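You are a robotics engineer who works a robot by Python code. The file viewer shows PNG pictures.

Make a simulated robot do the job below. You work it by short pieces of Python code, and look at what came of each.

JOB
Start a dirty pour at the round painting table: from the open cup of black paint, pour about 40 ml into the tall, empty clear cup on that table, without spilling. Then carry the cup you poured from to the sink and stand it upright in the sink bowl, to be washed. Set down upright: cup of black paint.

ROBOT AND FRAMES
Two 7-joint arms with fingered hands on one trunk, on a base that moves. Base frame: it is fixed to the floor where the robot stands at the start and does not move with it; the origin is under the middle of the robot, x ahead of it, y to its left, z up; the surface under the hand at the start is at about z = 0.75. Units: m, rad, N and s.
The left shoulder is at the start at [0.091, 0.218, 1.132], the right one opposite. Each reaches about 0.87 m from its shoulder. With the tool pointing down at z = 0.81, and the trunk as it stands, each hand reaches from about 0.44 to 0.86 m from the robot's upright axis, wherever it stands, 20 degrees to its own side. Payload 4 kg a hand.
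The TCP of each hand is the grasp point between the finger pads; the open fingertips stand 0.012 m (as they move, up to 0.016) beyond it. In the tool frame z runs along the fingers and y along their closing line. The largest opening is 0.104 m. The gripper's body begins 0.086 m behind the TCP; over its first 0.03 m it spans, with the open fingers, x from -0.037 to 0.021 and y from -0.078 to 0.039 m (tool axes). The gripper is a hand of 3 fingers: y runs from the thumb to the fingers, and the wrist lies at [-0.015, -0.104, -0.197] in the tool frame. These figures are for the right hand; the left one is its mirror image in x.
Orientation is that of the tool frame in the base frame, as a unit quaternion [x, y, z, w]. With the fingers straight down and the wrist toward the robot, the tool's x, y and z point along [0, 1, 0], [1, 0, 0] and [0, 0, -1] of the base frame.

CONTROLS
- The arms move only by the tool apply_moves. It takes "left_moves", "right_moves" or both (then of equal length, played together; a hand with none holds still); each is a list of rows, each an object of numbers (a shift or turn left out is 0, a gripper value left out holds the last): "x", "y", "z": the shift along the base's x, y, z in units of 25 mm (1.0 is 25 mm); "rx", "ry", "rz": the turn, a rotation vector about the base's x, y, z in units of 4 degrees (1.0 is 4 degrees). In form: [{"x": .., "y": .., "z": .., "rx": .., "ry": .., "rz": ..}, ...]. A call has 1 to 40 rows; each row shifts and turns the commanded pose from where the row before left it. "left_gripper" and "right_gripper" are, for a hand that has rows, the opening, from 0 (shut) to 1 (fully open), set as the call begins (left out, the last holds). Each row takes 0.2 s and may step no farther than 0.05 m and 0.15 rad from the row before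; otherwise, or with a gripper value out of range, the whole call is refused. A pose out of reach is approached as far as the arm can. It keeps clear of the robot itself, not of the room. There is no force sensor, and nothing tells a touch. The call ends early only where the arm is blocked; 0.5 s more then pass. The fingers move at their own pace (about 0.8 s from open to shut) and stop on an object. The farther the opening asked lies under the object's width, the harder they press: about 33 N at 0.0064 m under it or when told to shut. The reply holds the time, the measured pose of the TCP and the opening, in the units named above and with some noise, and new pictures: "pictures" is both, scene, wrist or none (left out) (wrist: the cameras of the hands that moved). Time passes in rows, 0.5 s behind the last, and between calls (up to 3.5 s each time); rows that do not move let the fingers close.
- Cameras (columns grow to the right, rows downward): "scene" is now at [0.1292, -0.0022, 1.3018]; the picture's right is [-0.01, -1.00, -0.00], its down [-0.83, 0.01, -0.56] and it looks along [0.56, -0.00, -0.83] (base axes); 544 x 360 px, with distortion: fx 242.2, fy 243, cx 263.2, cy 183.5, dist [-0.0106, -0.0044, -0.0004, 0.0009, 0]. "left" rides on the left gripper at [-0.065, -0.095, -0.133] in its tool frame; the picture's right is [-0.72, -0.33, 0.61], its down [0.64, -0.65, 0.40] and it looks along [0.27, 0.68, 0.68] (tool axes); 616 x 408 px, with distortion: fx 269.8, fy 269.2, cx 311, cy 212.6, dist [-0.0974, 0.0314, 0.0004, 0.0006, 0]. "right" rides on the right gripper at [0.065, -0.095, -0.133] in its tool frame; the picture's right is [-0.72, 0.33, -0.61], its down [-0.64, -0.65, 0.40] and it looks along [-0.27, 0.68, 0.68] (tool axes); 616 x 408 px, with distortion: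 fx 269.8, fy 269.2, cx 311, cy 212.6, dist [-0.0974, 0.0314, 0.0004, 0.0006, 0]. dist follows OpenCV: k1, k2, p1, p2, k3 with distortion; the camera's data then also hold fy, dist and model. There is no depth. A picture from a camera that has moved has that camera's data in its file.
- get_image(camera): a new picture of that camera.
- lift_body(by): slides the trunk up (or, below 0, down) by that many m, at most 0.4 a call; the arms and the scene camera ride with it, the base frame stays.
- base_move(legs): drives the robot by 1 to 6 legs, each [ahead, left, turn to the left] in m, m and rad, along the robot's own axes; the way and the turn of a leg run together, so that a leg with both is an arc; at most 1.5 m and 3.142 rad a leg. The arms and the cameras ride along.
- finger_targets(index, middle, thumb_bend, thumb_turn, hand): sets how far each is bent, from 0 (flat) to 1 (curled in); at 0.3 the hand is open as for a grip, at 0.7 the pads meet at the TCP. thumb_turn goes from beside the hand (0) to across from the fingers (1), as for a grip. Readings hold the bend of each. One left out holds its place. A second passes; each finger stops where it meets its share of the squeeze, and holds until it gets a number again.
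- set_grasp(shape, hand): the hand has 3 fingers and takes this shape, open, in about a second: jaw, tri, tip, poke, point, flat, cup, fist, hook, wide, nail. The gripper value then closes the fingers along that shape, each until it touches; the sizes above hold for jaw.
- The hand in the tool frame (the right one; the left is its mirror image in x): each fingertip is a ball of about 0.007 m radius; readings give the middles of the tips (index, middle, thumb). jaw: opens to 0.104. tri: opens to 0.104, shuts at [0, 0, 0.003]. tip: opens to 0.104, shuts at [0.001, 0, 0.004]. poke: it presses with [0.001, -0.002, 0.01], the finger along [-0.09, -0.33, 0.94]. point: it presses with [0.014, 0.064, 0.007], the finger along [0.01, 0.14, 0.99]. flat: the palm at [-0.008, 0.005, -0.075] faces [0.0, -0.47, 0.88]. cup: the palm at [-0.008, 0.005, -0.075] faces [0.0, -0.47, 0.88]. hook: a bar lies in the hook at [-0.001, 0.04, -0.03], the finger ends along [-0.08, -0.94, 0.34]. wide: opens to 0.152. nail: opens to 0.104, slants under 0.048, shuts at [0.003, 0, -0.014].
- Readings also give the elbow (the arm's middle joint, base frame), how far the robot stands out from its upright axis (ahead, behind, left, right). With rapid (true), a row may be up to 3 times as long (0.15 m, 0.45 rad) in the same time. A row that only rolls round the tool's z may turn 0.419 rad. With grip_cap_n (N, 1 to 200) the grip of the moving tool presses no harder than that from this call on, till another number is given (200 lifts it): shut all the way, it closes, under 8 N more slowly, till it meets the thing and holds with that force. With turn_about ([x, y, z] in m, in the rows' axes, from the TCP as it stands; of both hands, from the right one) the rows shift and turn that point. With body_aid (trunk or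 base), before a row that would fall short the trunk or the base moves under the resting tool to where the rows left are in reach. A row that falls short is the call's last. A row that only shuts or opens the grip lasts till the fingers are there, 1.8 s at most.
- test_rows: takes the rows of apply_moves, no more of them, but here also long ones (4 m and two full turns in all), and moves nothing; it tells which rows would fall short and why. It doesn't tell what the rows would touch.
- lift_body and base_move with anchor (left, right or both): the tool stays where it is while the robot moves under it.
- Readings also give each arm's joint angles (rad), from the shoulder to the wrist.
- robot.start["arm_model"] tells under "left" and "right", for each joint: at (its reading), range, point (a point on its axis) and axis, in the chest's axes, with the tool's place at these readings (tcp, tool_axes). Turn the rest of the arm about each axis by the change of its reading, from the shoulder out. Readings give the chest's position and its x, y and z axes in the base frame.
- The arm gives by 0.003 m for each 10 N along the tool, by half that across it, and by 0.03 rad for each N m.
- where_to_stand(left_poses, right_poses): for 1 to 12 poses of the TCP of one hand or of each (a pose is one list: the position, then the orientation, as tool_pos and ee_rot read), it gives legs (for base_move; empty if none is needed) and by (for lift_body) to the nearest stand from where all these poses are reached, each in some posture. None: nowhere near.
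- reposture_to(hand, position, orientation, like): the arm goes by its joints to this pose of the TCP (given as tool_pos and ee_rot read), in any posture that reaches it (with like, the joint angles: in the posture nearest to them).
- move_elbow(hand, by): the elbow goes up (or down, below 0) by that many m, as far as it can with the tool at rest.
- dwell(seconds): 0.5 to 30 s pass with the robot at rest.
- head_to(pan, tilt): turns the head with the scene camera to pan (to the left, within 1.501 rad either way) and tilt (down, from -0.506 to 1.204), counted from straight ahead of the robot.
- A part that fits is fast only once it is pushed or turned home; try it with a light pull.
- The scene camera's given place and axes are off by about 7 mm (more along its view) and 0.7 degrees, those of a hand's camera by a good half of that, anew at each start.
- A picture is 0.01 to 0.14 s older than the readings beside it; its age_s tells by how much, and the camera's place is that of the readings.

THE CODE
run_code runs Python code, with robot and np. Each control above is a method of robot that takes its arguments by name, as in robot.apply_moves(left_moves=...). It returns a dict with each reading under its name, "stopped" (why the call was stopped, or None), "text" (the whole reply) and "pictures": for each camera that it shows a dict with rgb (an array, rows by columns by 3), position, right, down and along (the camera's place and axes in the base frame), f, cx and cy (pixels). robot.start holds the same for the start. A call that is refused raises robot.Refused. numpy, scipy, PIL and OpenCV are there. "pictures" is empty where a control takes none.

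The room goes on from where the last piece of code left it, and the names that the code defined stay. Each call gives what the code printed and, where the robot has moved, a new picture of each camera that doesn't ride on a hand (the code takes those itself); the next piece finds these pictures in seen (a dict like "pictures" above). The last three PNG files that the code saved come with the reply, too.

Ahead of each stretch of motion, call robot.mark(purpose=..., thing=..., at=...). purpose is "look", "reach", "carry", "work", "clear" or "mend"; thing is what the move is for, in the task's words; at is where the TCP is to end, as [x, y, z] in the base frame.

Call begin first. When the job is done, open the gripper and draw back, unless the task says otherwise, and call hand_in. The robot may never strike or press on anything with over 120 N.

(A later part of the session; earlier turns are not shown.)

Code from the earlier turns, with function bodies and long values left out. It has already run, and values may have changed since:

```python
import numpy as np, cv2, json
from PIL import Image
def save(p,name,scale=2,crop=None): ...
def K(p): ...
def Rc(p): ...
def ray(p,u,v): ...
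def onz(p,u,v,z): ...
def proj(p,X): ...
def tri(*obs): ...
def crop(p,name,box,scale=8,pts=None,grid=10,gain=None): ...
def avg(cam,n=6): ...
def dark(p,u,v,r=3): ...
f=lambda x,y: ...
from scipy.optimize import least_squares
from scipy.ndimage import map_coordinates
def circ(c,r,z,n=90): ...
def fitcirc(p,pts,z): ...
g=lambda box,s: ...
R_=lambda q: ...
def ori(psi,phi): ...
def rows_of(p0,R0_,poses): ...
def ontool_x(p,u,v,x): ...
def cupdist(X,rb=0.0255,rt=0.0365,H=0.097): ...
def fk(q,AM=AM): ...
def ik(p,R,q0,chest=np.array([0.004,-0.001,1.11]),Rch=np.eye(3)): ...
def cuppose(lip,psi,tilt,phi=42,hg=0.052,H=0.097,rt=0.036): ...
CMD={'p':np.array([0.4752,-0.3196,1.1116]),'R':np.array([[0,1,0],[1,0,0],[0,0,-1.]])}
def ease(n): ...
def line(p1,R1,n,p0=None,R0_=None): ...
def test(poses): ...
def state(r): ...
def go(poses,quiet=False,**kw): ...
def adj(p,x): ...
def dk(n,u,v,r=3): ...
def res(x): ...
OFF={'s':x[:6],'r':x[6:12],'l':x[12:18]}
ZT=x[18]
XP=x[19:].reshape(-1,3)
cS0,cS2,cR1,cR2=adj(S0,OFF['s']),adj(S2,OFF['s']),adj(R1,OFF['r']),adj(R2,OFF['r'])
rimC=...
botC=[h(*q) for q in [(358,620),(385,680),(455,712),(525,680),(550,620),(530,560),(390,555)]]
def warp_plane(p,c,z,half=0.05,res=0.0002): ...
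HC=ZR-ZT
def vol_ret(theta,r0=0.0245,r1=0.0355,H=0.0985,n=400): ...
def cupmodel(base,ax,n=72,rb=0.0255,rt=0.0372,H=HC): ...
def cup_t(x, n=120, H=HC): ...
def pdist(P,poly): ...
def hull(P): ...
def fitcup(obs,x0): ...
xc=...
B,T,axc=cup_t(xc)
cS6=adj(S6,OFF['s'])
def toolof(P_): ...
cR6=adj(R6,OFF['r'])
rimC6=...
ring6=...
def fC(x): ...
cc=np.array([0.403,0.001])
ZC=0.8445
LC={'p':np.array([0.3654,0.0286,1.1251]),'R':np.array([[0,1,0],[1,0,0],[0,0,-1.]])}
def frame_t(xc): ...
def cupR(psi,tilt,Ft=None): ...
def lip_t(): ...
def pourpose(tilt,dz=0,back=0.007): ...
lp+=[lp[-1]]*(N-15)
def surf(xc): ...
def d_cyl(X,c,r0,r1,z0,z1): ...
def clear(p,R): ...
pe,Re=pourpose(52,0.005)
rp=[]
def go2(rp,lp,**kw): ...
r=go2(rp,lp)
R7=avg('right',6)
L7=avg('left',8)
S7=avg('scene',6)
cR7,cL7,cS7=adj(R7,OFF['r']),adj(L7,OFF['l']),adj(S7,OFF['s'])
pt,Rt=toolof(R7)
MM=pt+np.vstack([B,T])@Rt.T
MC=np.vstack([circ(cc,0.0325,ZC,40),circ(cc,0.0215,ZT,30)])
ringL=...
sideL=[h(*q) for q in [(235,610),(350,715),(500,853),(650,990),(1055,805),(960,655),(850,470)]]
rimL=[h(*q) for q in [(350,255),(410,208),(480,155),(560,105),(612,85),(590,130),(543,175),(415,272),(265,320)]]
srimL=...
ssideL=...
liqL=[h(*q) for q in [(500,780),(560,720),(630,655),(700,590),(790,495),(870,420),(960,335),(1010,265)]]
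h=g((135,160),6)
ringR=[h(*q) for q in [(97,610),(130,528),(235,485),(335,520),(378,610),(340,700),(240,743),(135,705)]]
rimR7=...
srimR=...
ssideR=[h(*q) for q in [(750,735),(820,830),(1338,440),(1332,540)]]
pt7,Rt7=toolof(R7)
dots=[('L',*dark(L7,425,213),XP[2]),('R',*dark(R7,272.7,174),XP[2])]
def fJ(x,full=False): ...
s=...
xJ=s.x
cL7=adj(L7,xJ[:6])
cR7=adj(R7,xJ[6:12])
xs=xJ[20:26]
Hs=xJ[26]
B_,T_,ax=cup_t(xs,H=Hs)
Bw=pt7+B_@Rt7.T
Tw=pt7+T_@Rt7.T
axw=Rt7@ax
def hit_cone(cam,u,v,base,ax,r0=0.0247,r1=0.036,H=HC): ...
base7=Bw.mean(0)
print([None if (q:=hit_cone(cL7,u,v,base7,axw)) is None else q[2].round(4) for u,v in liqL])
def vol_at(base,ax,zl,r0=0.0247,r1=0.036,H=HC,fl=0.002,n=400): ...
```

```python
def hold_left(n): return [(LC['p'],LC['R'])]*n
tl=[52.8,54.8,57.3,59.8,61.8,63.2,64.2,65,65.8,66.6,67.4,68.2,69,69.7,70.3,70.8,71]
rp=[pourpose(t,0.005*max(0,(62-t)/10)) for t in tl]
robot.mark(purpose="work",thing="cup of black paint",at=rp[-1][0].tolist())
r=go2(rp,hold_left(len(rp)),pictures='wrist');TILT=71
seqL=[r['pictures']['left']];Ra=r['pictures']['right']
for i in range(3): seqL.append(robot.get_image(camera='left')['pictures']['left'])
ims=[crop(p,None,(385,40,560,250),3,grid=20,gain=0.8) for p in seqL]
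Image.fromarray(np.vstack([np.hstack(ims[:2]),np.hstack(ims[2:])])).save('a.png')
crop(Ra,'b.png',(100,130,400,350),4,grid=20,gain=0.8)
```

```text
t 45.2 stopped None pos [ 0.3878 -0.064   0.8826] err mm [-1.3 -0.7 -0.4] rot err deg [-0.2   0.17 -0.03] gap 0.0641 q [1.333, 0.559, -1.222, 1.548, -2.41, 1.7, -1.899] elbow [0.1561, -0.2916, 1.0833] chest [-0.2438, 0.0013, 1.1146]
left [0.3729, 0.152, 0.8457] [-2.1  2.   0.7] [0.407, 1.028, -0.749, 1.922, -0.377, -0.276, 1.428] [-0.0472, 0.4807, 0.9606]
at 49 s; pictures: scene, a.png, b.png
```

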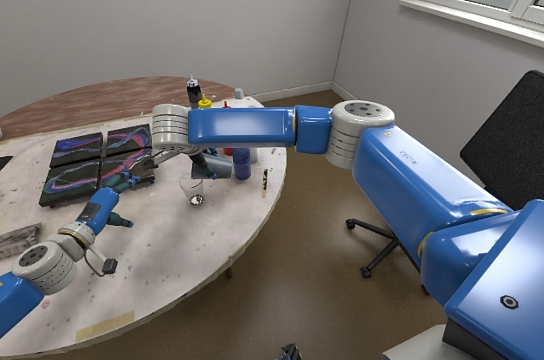

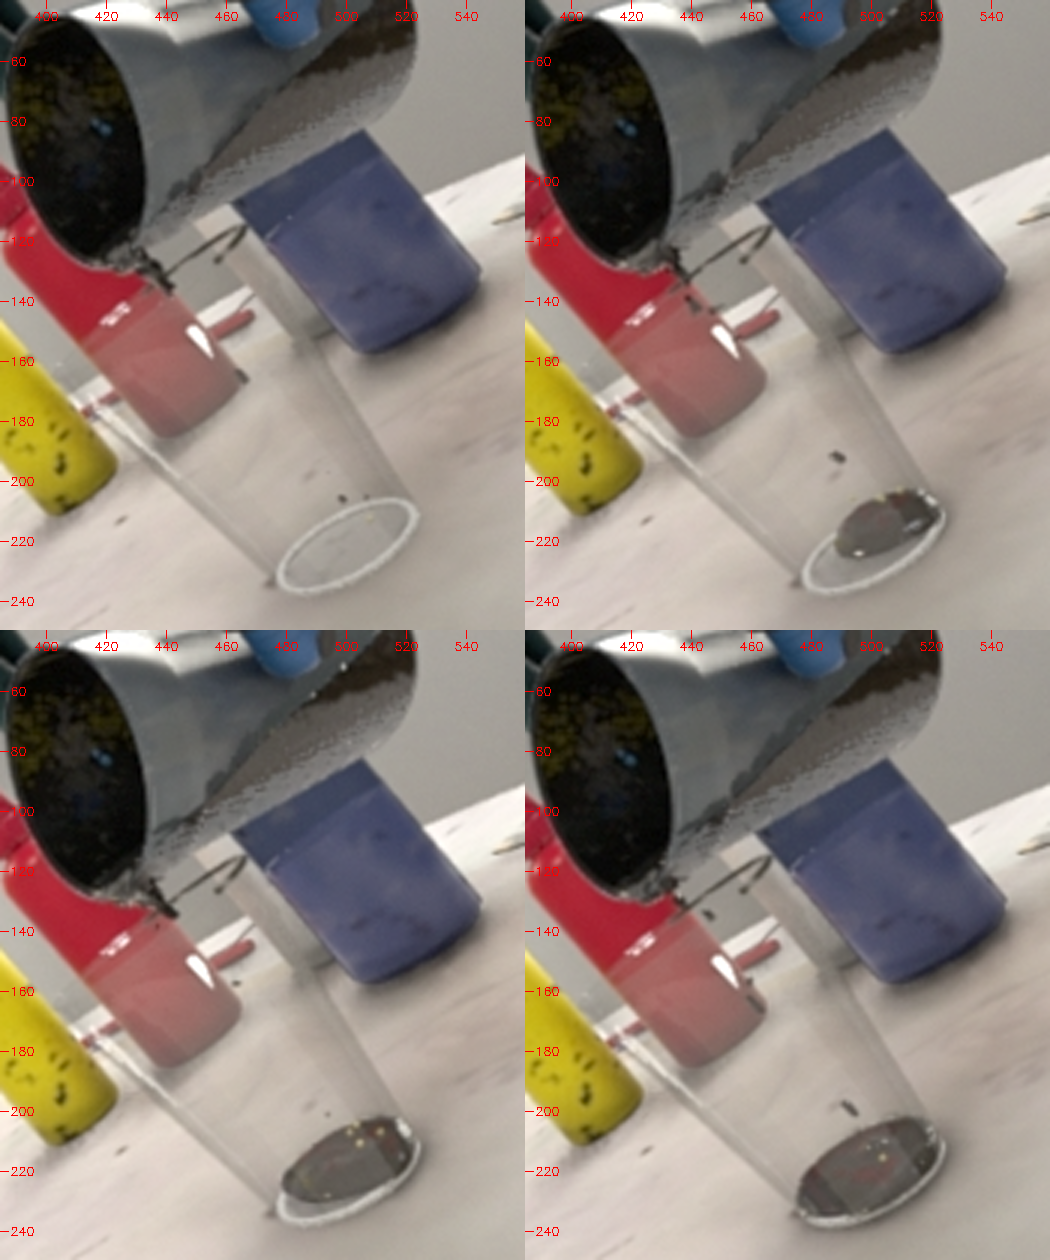

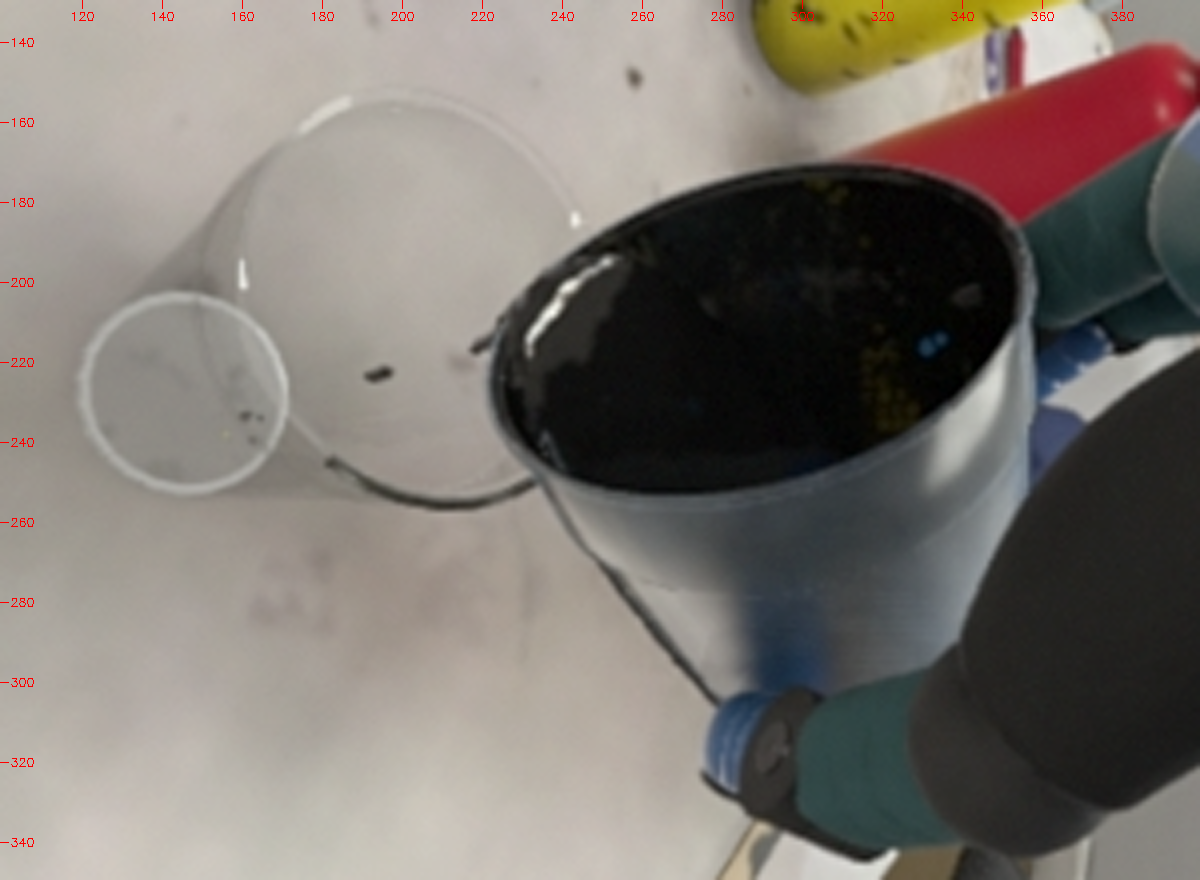

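```python
ccJ=xJ[12:14];ZF=0.7505;RI=0.0205;KS=(0.0324-0.0209)/(0.8448-ZT)
def Vh(h): return np.pi*(RI**2*h+RI*KS*h*h+KS*KS*h**3/3)*1e6
vd=ccJ-cL7['position'][:2];a0=np.arctan2(vd[1],vd[0])
ref=cv2.GaussianBlur(L7['rgb'].astype(np.float32).mean(2),(0,0),0.6)
def gauge(p,verbose=False):
    g_=cv2.GaussianBlur(p['rgb'].astype(np.float32).mean(2),(0,0),0.6)
    k=np.median(g_[250:300,480:580]/ref[250:300,480:580]);ratio=g_/k/ref
    hs=np.arange(-0.002,0.045,0.0002);out=[]
    for da in np.radians(np.arange(-70,71,10)):
        rr=RI+KS*hs;X=np.c_[ccJ[0]+rr*np.cos(a0+da),ccJ[1]+rr*np.sin(a0+da),ZF+hs]
        uv=proj(cL7,X);v=map_coordinates(ratio,[uv[:,1],uv[:,0]],order=1)
        sc=np.cumsum(np.clip(0.78-v,-0.2,0.2));out.append(hs[np.argmax(sc)])
    out=np.array(out);hm=np.median(out)
    if verbose: print((out*1000).round(1))
    return hm,Vh(hm)
def show(p,name,scale=5):
    P=np.vstack([circ(ccJ,RI+KS*0.0265,ZF+0.0265,40),circ(ccJ,RI,ZF,24)])
    return crop(p,name,(385,20,560,250),scale,grid=20,gain=0.8,pts=proj(cL7,P))
print(Vh(0.0265))
for p in seqL: print(gauge(p,True))
p=robot.get_image(camera='left')['pictures']['left'];print(gauge(p,True));show(p,'a.png')
```

```text
40.560315794418905
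[-2. -2. -2. -2. -2. -2. -2. -2. -2. -2. -2. -2. -2. -2. -2.]
(np.float64(-0.002), np.float64(-2.6104044413275007))
[ 1.8  4.   3.4  4.   2.8  4.   3.6  2.6  1.2 -1.6 -2.  -2.  -2.  -2.  -2. ]
(np.float64(0.0018000000000000017), np.float64(2.4010195721853105))
[ 4.8  5.4  5.   5.   4.2  5.2  5.2  5.   4.6  4.4  4.   4.2  2.8 -2.  -2. ]
(np.float64(0.004600000000000003), np.float64(6.234433464655621))
[4.4 5.2 5.2 5.  5.  5.4 5.4 5.4 5.4 5.4 5.2 5.4 5.2 4.6 4.2]
(np.float64(0.005200000000000003), np.float64(7.071632233571054))
[8.8 8.6 8.8 8.6 9.  8.2 9.6 9.4 9.4 9.2 9.4 9.6 9.2 9.8 9.2]
(np.float64(0.009200000000000005), np.float64(12.797004768400328))
at 53 s; pictures: a.png
```

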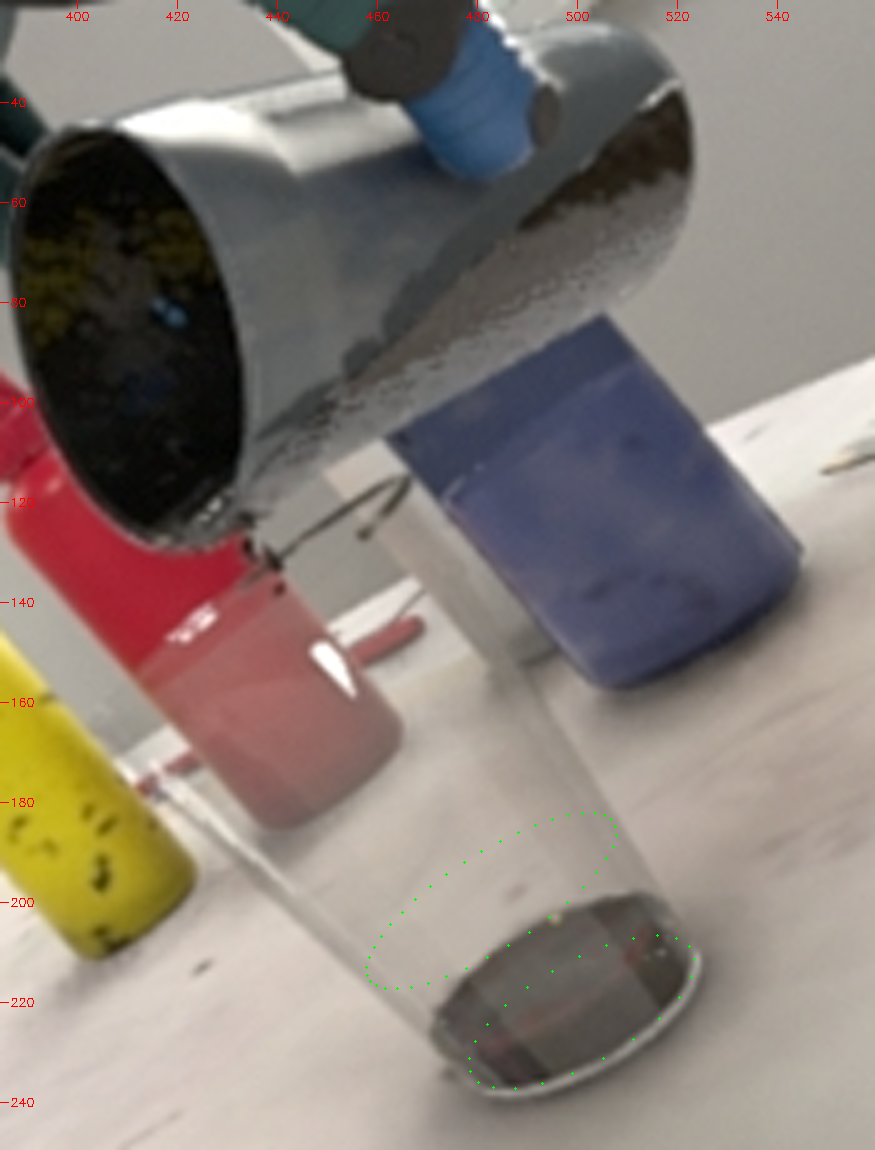

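```python
rp=[pourpose(71+5*s,0.001*s,0.007-0.006*s) for s in ease(6)]
r=go(rp,quiet=True);TILT=76;print(r['t'])
log=[];pics=[];done=False
def tipback():
    global TILT
    ts=[TILT+(52-TILT)*s for s in (0.12,0.33,0.56,0.76,0.9,0.97,1.0)]
    r=go([pourpose(t,0.002,0.001) for t in ts]);TILT=52;return r
for i in range(14):
    p=robot.get_image(camera='left')['pictures']['left'];hm,v=gauge(p);log.append(v);pics.append(p)
    dv=(log[-1]-log[-3])/2 if len(log)>2 else (log[-1]-log[0] if len(log)>1 else 3)
    if v+1.0*dv+0.5>=40:
        r=tipback();done=True;break
    if i>=4 and dv<0.7: break
print(np.round(log,1),done)
idx=sorted(set([0,len(pics)//2,len(pics)-1]))
Image.fromarray(np.hstack([show(pics[i],None,3) for i in idx])).save('a.png')
if done:
    p=robot.get_image(camera='left')['pictures']['left'];print(gauge(p,True));show(p,'b.png')
```

```text
59.0
[20.  22.2 24.1 25.7 27.9 27.9 29.9 29.9 31.5 31.9 31.9] False
at 69 s; pictures: scene, a.png
```

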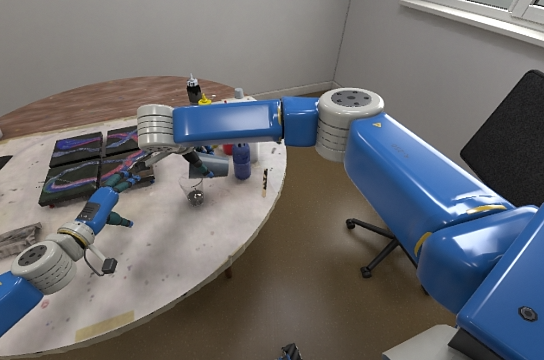

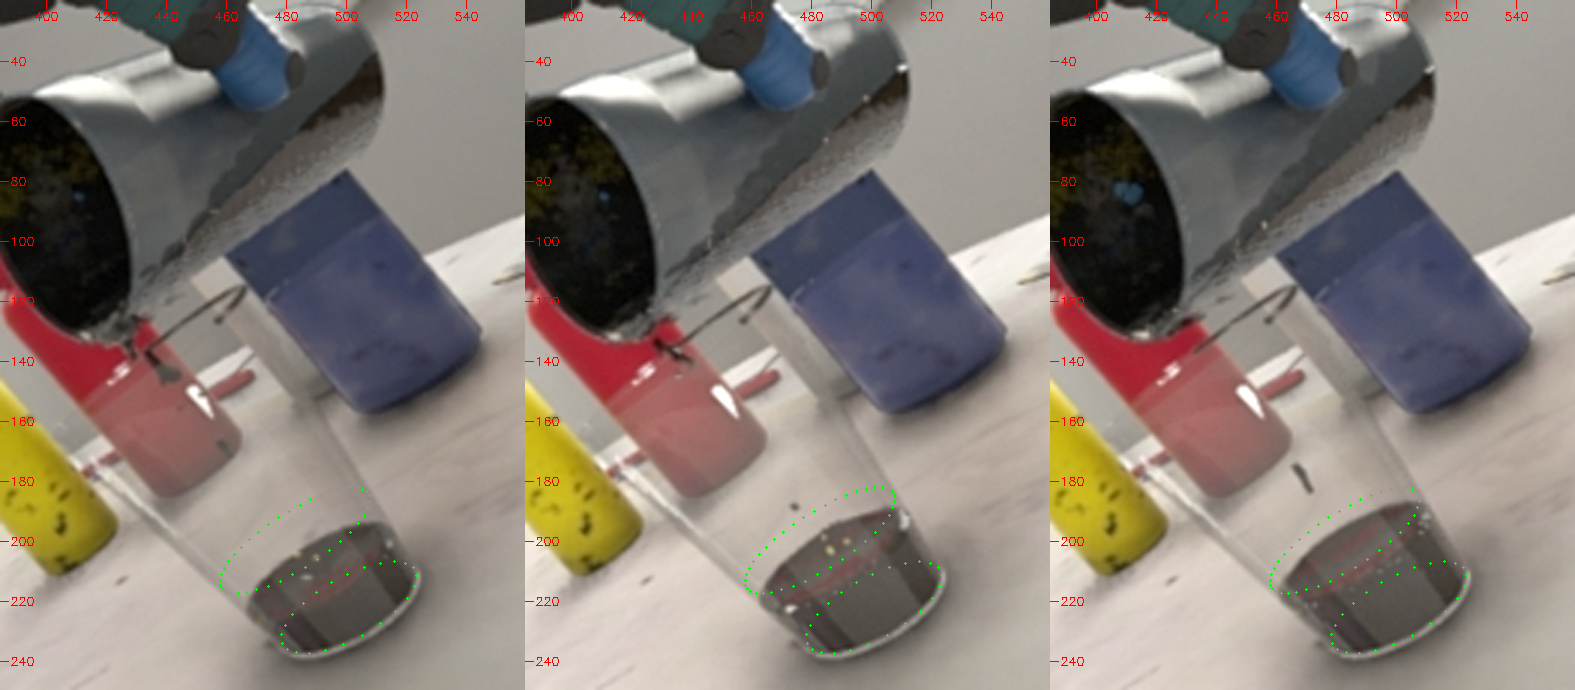

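```python
p=robot.get_image(camera='left')['pictures']['left'];print(gauge(p,True));pl=p
crop(p,'a.png',(370,10,530,145),8,gain=0.7)
crop(p,'b.png',(445,170,540,250),12,gain=0.8,pts=proj(cL7,np.vstack([circ(ccJ,RI+KS*gauge(p)[0],ZF+gauge(p)[0],40),circ(ccJ,RI,ZF,24)])))
```

```text
[23.2 23.2 23.6 23.  22.6 23.6 23.6 24.  23.8 23.8 23.8 23.4 23.6 24.2 23.4]
(np.float64(0.02360000000000001), np.float64(35.55517377915867))
at 73 s; pictures: a.png, b.png
```

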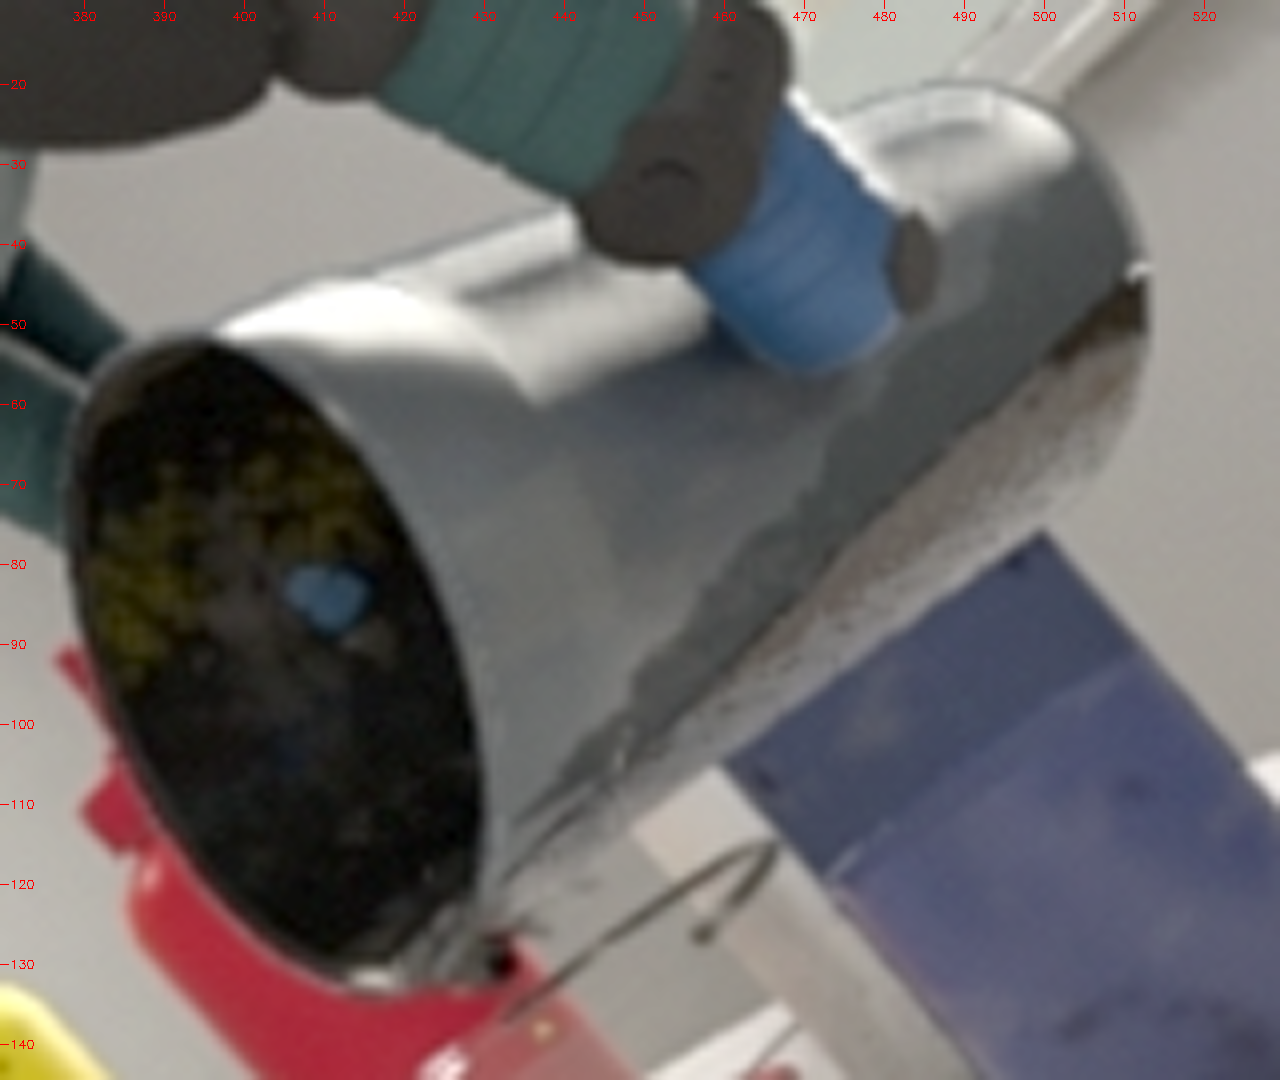

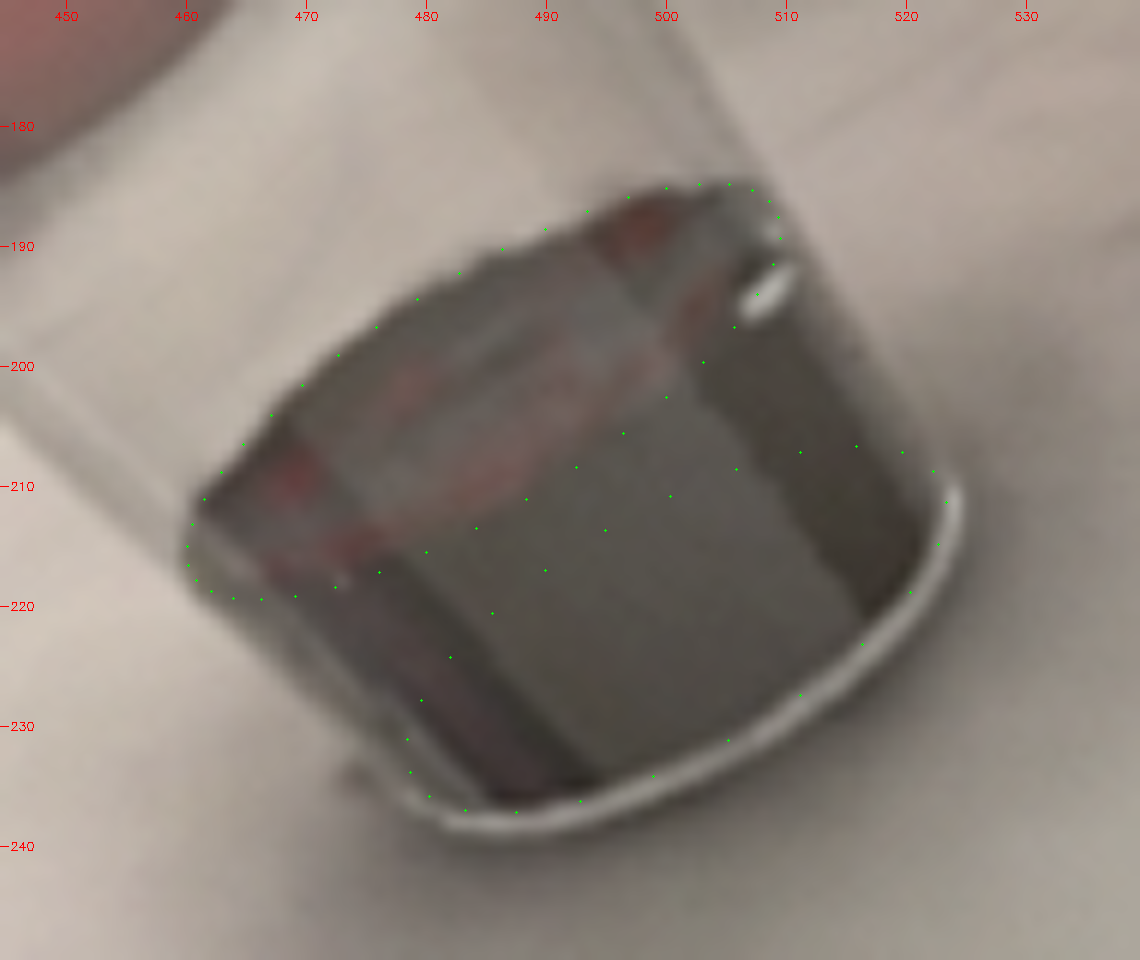

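```python
h=g((370,10),8)
srim=[h(*q) for q in [(200,335),(110,365),(65,470),(75,600),(130,740),(230,890),(330,980),(480,830),(470,680),(410,520),(320,395)]]
sside=[h(*q) for q in [(450,250),(550,213),(880,103),(970,85),(1060,108),(1125,200),(1150,320),(1120,440),(1060,515),(900,630),(750,745)]]
liq=[h(*q) for q in [(560,830),(640,752),(750,642),(850,535),(950,440),(1050,350),(1130,280)]]
ptc,Rtc=CMD['p']+[-0.0013,0,-0.0005],CMD['R']
xf,e=fitcup([(cL7,ptc,Rtc,'rim',srim,1.),(cL7,ptc,Rtc,'side',sside,1.)],xc)
B_,T_,ax=cup_t(xf);bw=ptc+Rtc@xf[:3];aw=Rtc@ax
zl=[q[2] for u,v in liq if (q:=hit_cone(cL7,u,v,bw,aw)) is not None]
print('tilt',np.degrees(np.arccos(aw[2])),np.round(zl,4),'left',vol_at(bw,aw,np.mean(zl)),np.abs(e).max())
log=[];done=False
for i in range(10):
    p=robot.get_image(camera='left')['pictures']['left'];hm,v=gauge(p);log.append(v)
    if v>=39.3:
        r=tipback();done=True;break
print(np.round(log,1),done)
show(p,'a.png',4)
if done:
    p=robot.get_image(camera='left')['pictures']['left'];print(gauge(p,True));show(p,'b.png')
```

```text
tilt 77.24896780436362 [0.8596 0.8603 0.8614 0.8629 0.8633 0.8634 0.8633] left 24.344639317300715 1.5892795980485386
[37.3 38.  38.3 38.3 38.3 38.  38.3 38.  38.3 38. ] False
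at 85 s; pictures: a.png
```

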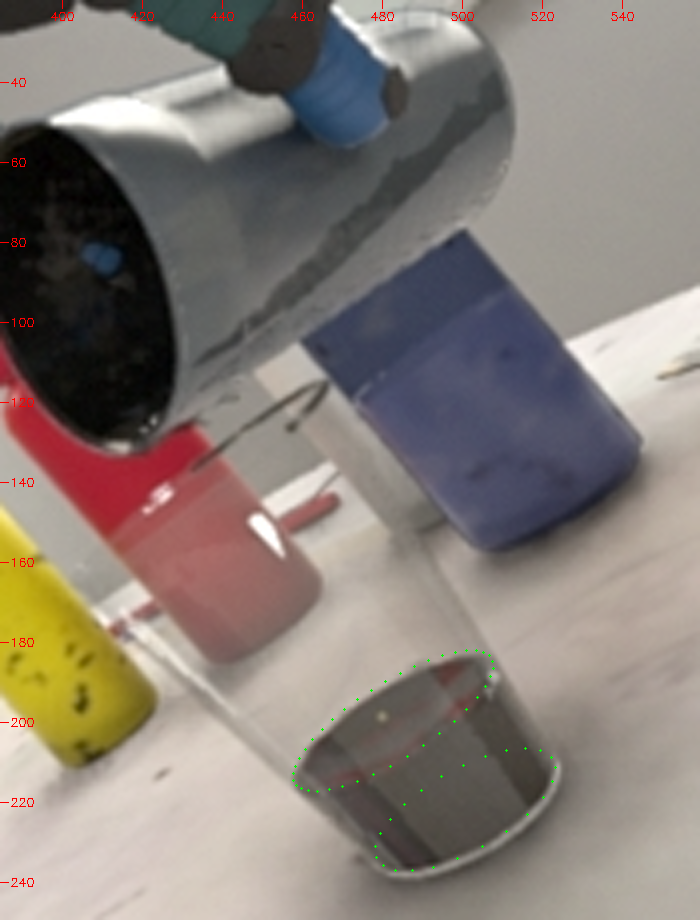

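```python
Lf=avg('left',3);print(gauge(Lf,True))
pc=np.array([0.33,-0.22,1.02]);Rcar=cupR(85,0)
N=22;rp=[]
pA,RA=pourpose(76,0.001,0.001)
lipend=pc+Rcar@lip_t()
for i in range(1,N+1):
    u=i/N
    tilt=76*(0.5+0.5*np.cos(np.pi*min(1,u/0.85)))
    s=0.5-0.5*np.cos(np.pi*np.clip((u-0.25)/0.75,0,1))
    R=cupR(80+5*s,tilt)
    pp,Rp=pourpose(max(tilt,45),0.001,0.001);lip0=pp+Rp@lip_t()
    lip=lip0+(lipend-lip0)*np.array([1-(1-s)**2,s,1-(1-s)**2])
    rp.append((lip-R@lip_t(),R))
pL2=np.array([0.30,0.22,1.03])
lp=hold_left(6)+line(pL2,LC['R'],N-6,LC['p'],LC['R'])
print(np.array([clear(*q) for q in rp]).T.round(3))
rows=rows_of(CMD['p'],CMD['R'],rp)
print('max steps',max(np.linalg.norm([q['x'],q['y'],q['z']])*.025 for q in rows),max(np.linalg.norm([q['rx'],q['ry'],q['rz']])*4 for q in rows))
t=robot.test_rows(right_moves=rows,left_moves=rows_of(LC['p'],LC['R'],lp))['text'];print(t)
ok=t.startswith('every') and min(clear(*q)[1] for q in rp)>0.007 and min(clear(*q)[0] for q in rp)>0.025
if ok:
    robot.mark(purpose="carry",thing="cup of black paint",at=pc.tolist())
    r=go2(rp,lp);r8=r
    S8=avg('scene',3);R8=avg('right',2);L8=avg('left',2)
    crop(S8,'a.png',(120,80,360,260),5,grid=20);save(R8,'b.png',2);save(L8,'c.png',2)
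```

```text
[16.2 24.6 24.6 25.  25.2 25.  25.  25.2 25.2 25.2 25.2 25.6 25.6 25.2 25. ]
(np.float64(0.025200000000000014), np.float64(38.298660312092395))
[[ 0.042  0.042  0.042  0.042  0.042  0.042  0.043  0.042  0.042  0.045  0.05   0.056  0.064  0.074  0.084  0.092  0.098  0.103  0.107  0.11   0.111  0.111]
 [ 0.011  0.011  0.011  0.01   0.01   0.012  0.018  0.032  0.047  0.063  0.081  0.098  0.115  0.133  0.149  0.164  0.177  0.188  0.197  0.204  0.207  0.209]
 [75.5   73.9   71.3   67.7   63.4   58.3   52.6   46.5   40.2   33.9   27.6   21.6   16.1   11.2    7.1    3.8    1.5    0.3    0.     0.     0.     0.   ]]
max steps 0.022432044120762423 6.382879073041702
every row is in reach
left fingertips at the last pose, as now bent (base frame): [[0.332, 0.195, 1.07], [0.342, 0.209, 1.07], [0.263, 0.242, 0.988]]
right fingertips at the last pose, as now bent (base frame): [[0.374, -0.215, 1.021], [0.363, -0.225, 1.009], [0.296, -0.215, 1.018]]
t 97.7 stopped None pos [ 0.3305 -0.2209  1.0227] err mm [ 0.5 -0.9  2.7] rot err deg [-0.28  0.08 -0.22] gap 0.0641 q [0.565, 1.496, -0.503, 1.974, -1.375, 0.548, -2.236] elbow [-0.0744, -0.53, 1.1185] chest [-0.2439, -0.0007, 1.1172]
left [0.2977, 0.2221, 1.0317] [-2.3  2.1  1.7] [0.243, 1.688, -0.358, 2.314, -0.089, -0.26, 1.709] [-0.128, 0.5422, 1.1567]
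at 98 s; pictures: scene, a.png, b.png, c.png
```

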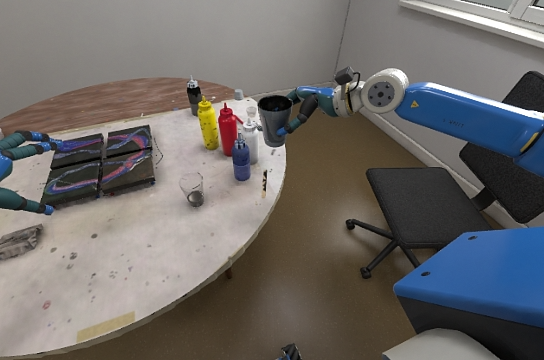

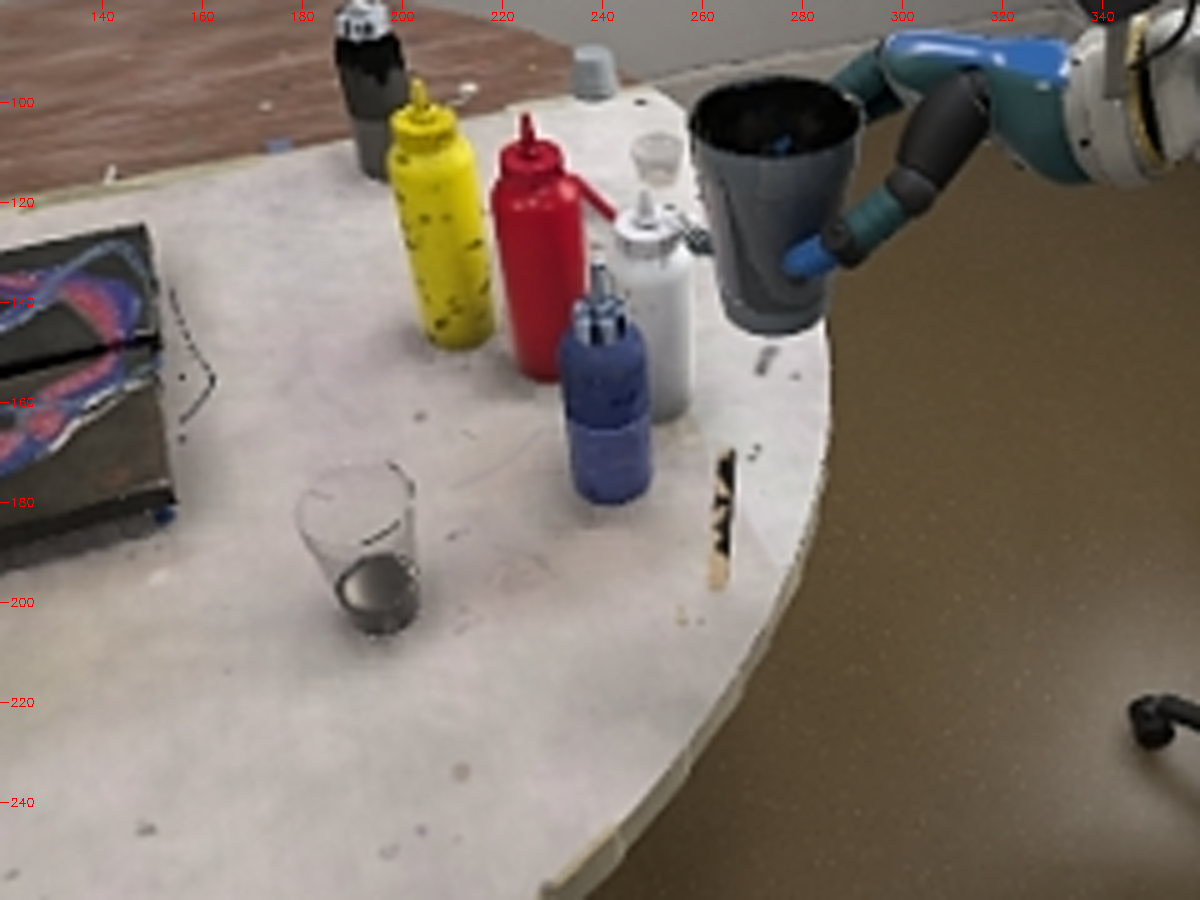

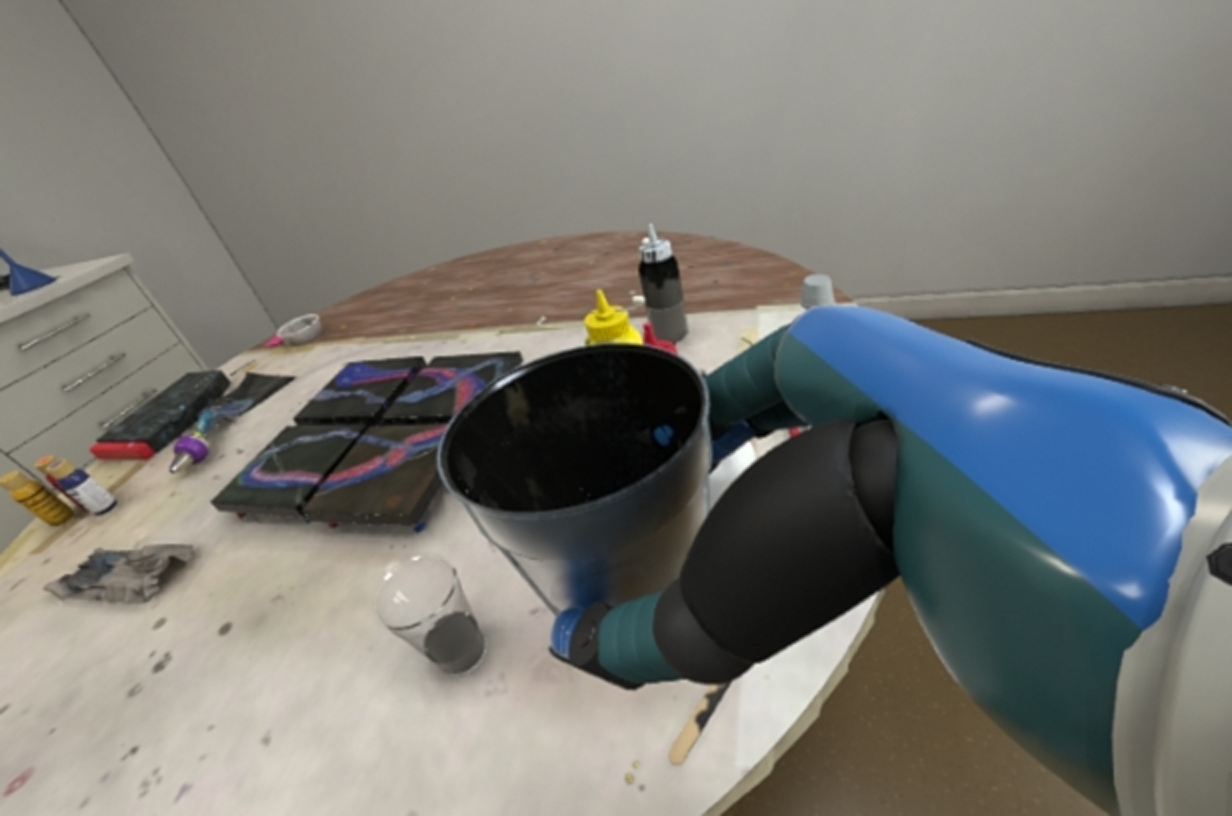

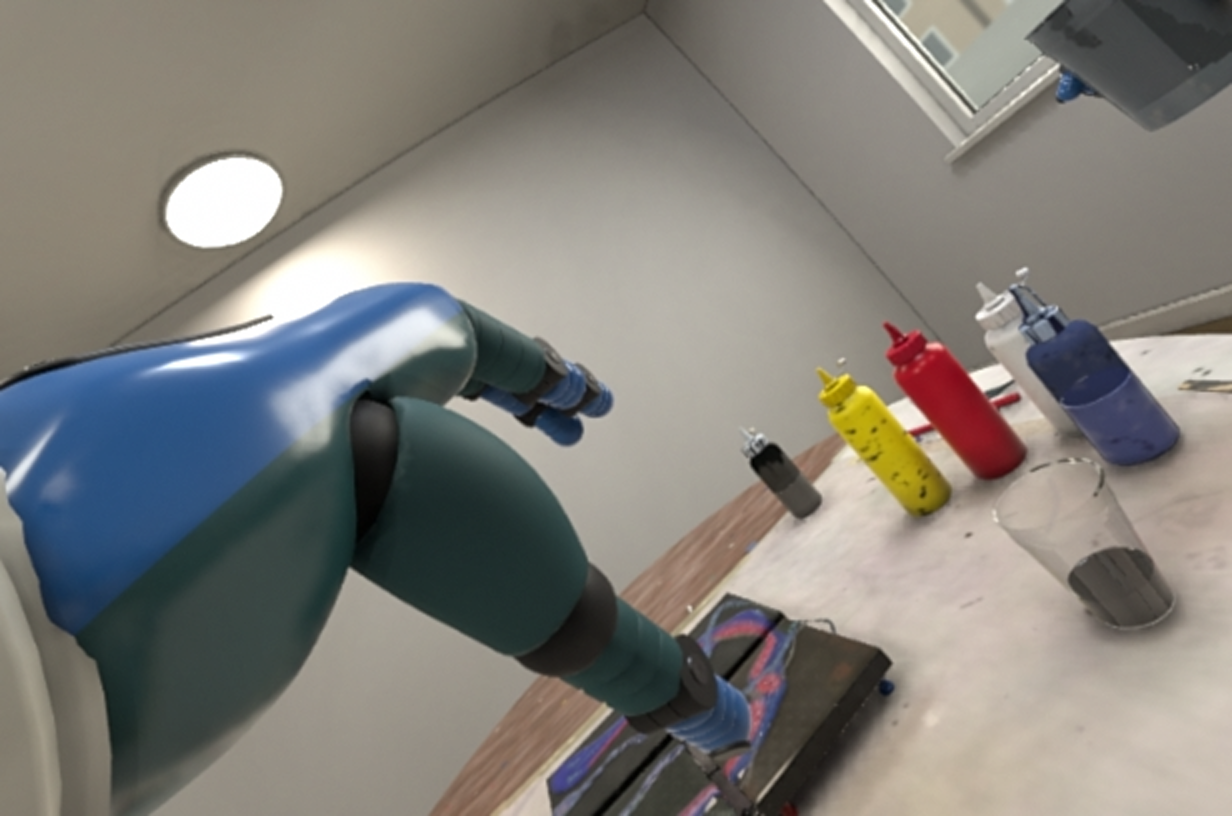

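```python
R8=avg('right',6);cR8=adj(R8,OFF['r']);S8=avg('scene',6);cS8=adj(S8,OFF['s'])
c0=[0.36,-0.12]
Image.fromarray(np.hstack([warp_plane(c,c0,ZT,0.16,0.0005) for c in (cS6,cS8,cR8)])).save('a.png')
crop(cR8,'b.png',(290,360,360,408),14)
print(onz(cR8,315,389,ZT),np.linalg.norm(onz(cR8,315,389,ZT)-onz(cR8,316,389,ZT)))
```

```text
[ 0.33325094 -0.17114112  0.74676644] 0.0014076158270442394
at 98 s; pictures: a.png, b.png
```

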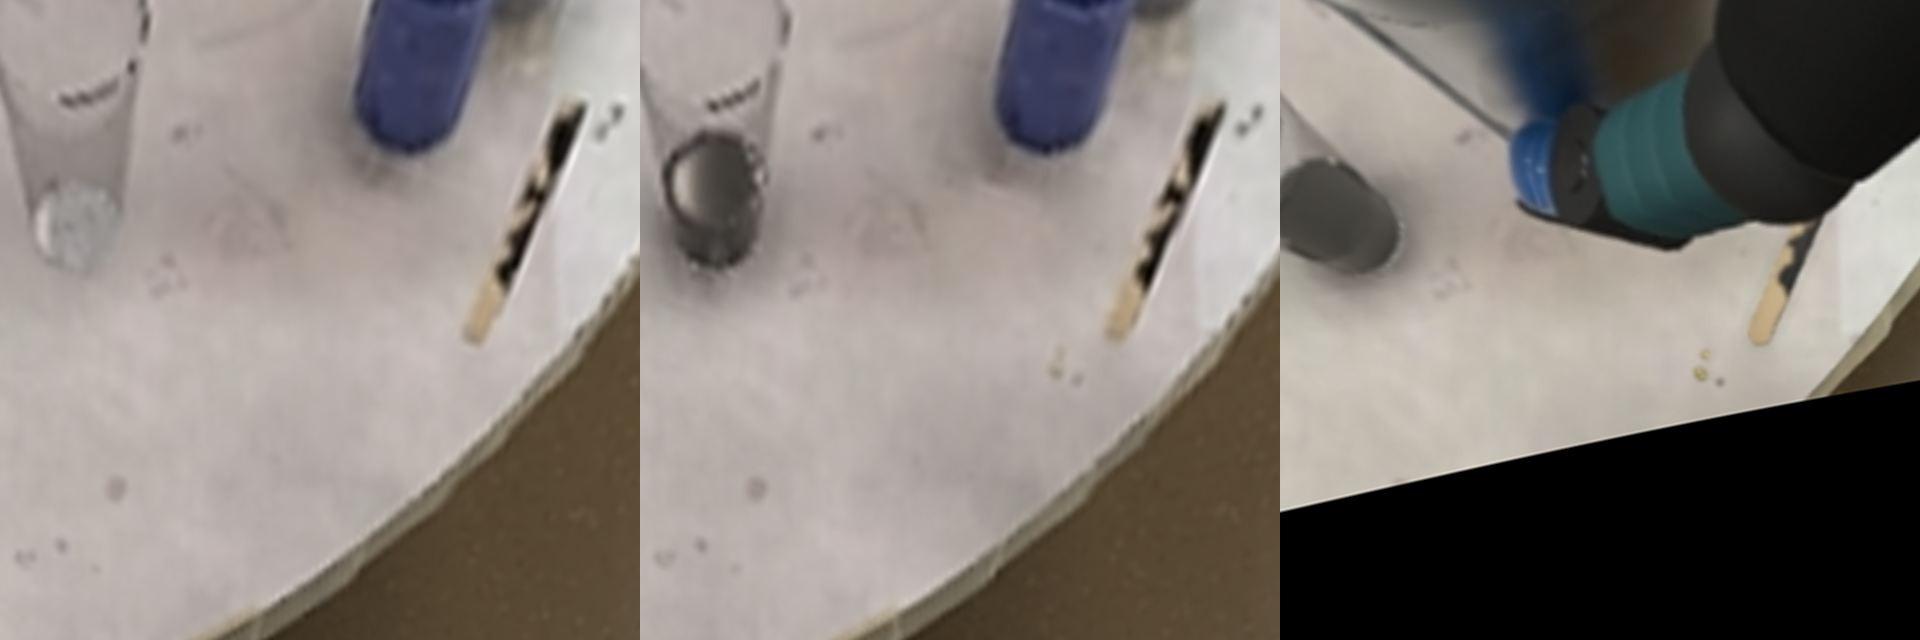

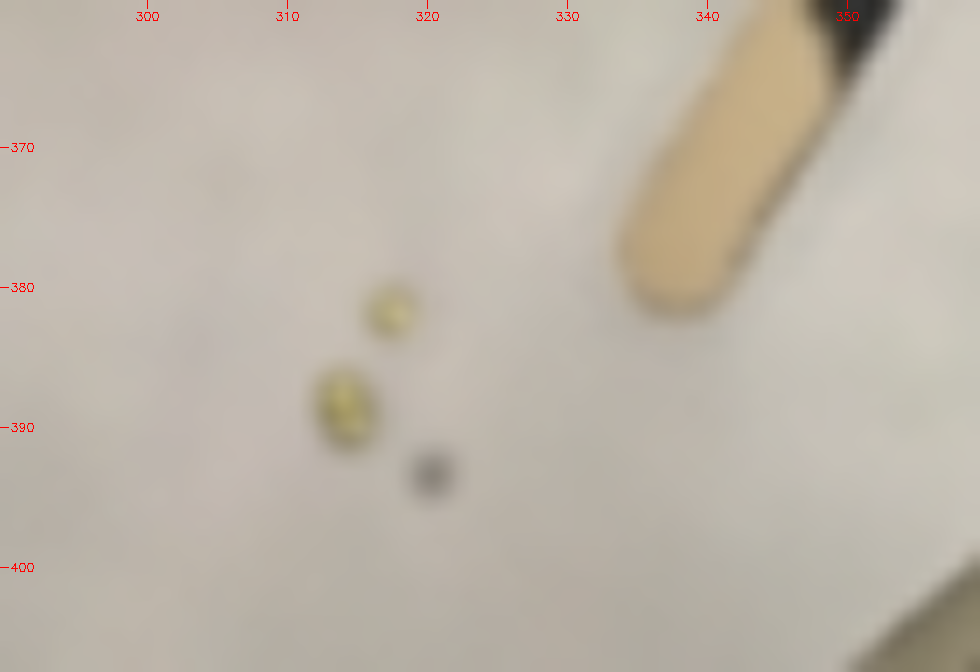

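```python
robot.mark(purpose="look",thing="sink",at=pc.tolist())
r=robot.head_to(pan=1.45,tilt=0.62)
S9=avg('scene',4);cS9=adj(S9,OFF['s'])
G=np.array([[x,y,0] for x in np.arange(-1.25,1.01,0.25) for y in np.arange(0.25,1.8,0.25)])
G=G[(G-cS9['position'])@cS9['along']>0.4]
im=crop(cS9,None,(0,0,544,360),3,grid=0)
for X,(u,v) in zip(G,proj(cS9,G)):
    if 0<u<544 and 0<v<360:
        cv2.circle(im,(int(u*3+1),int(v*3+1)),2,(0,255,0),-1)
        if abs(X[0]*2-round(X[0]*2))<.01 and abs(X[1]*2-round(X[1]*2))<.01: cv2.putText(im,f'{X[0]:.1f},{X[1]:.1f}',(int(u*3+4),int(v*3)),0,0.45,(0,255,0),1)
Image.fromarray(im).save('a.png');print(r['stands out'],r['robot x, y, heading'],r['right_finger_gap'])
```

```text
[0.64, 0.331, 0.614, 0.6] [-0.246, 0.0022, -0.002] 0.0636
at 100 s; pictures: scene, a.png
```

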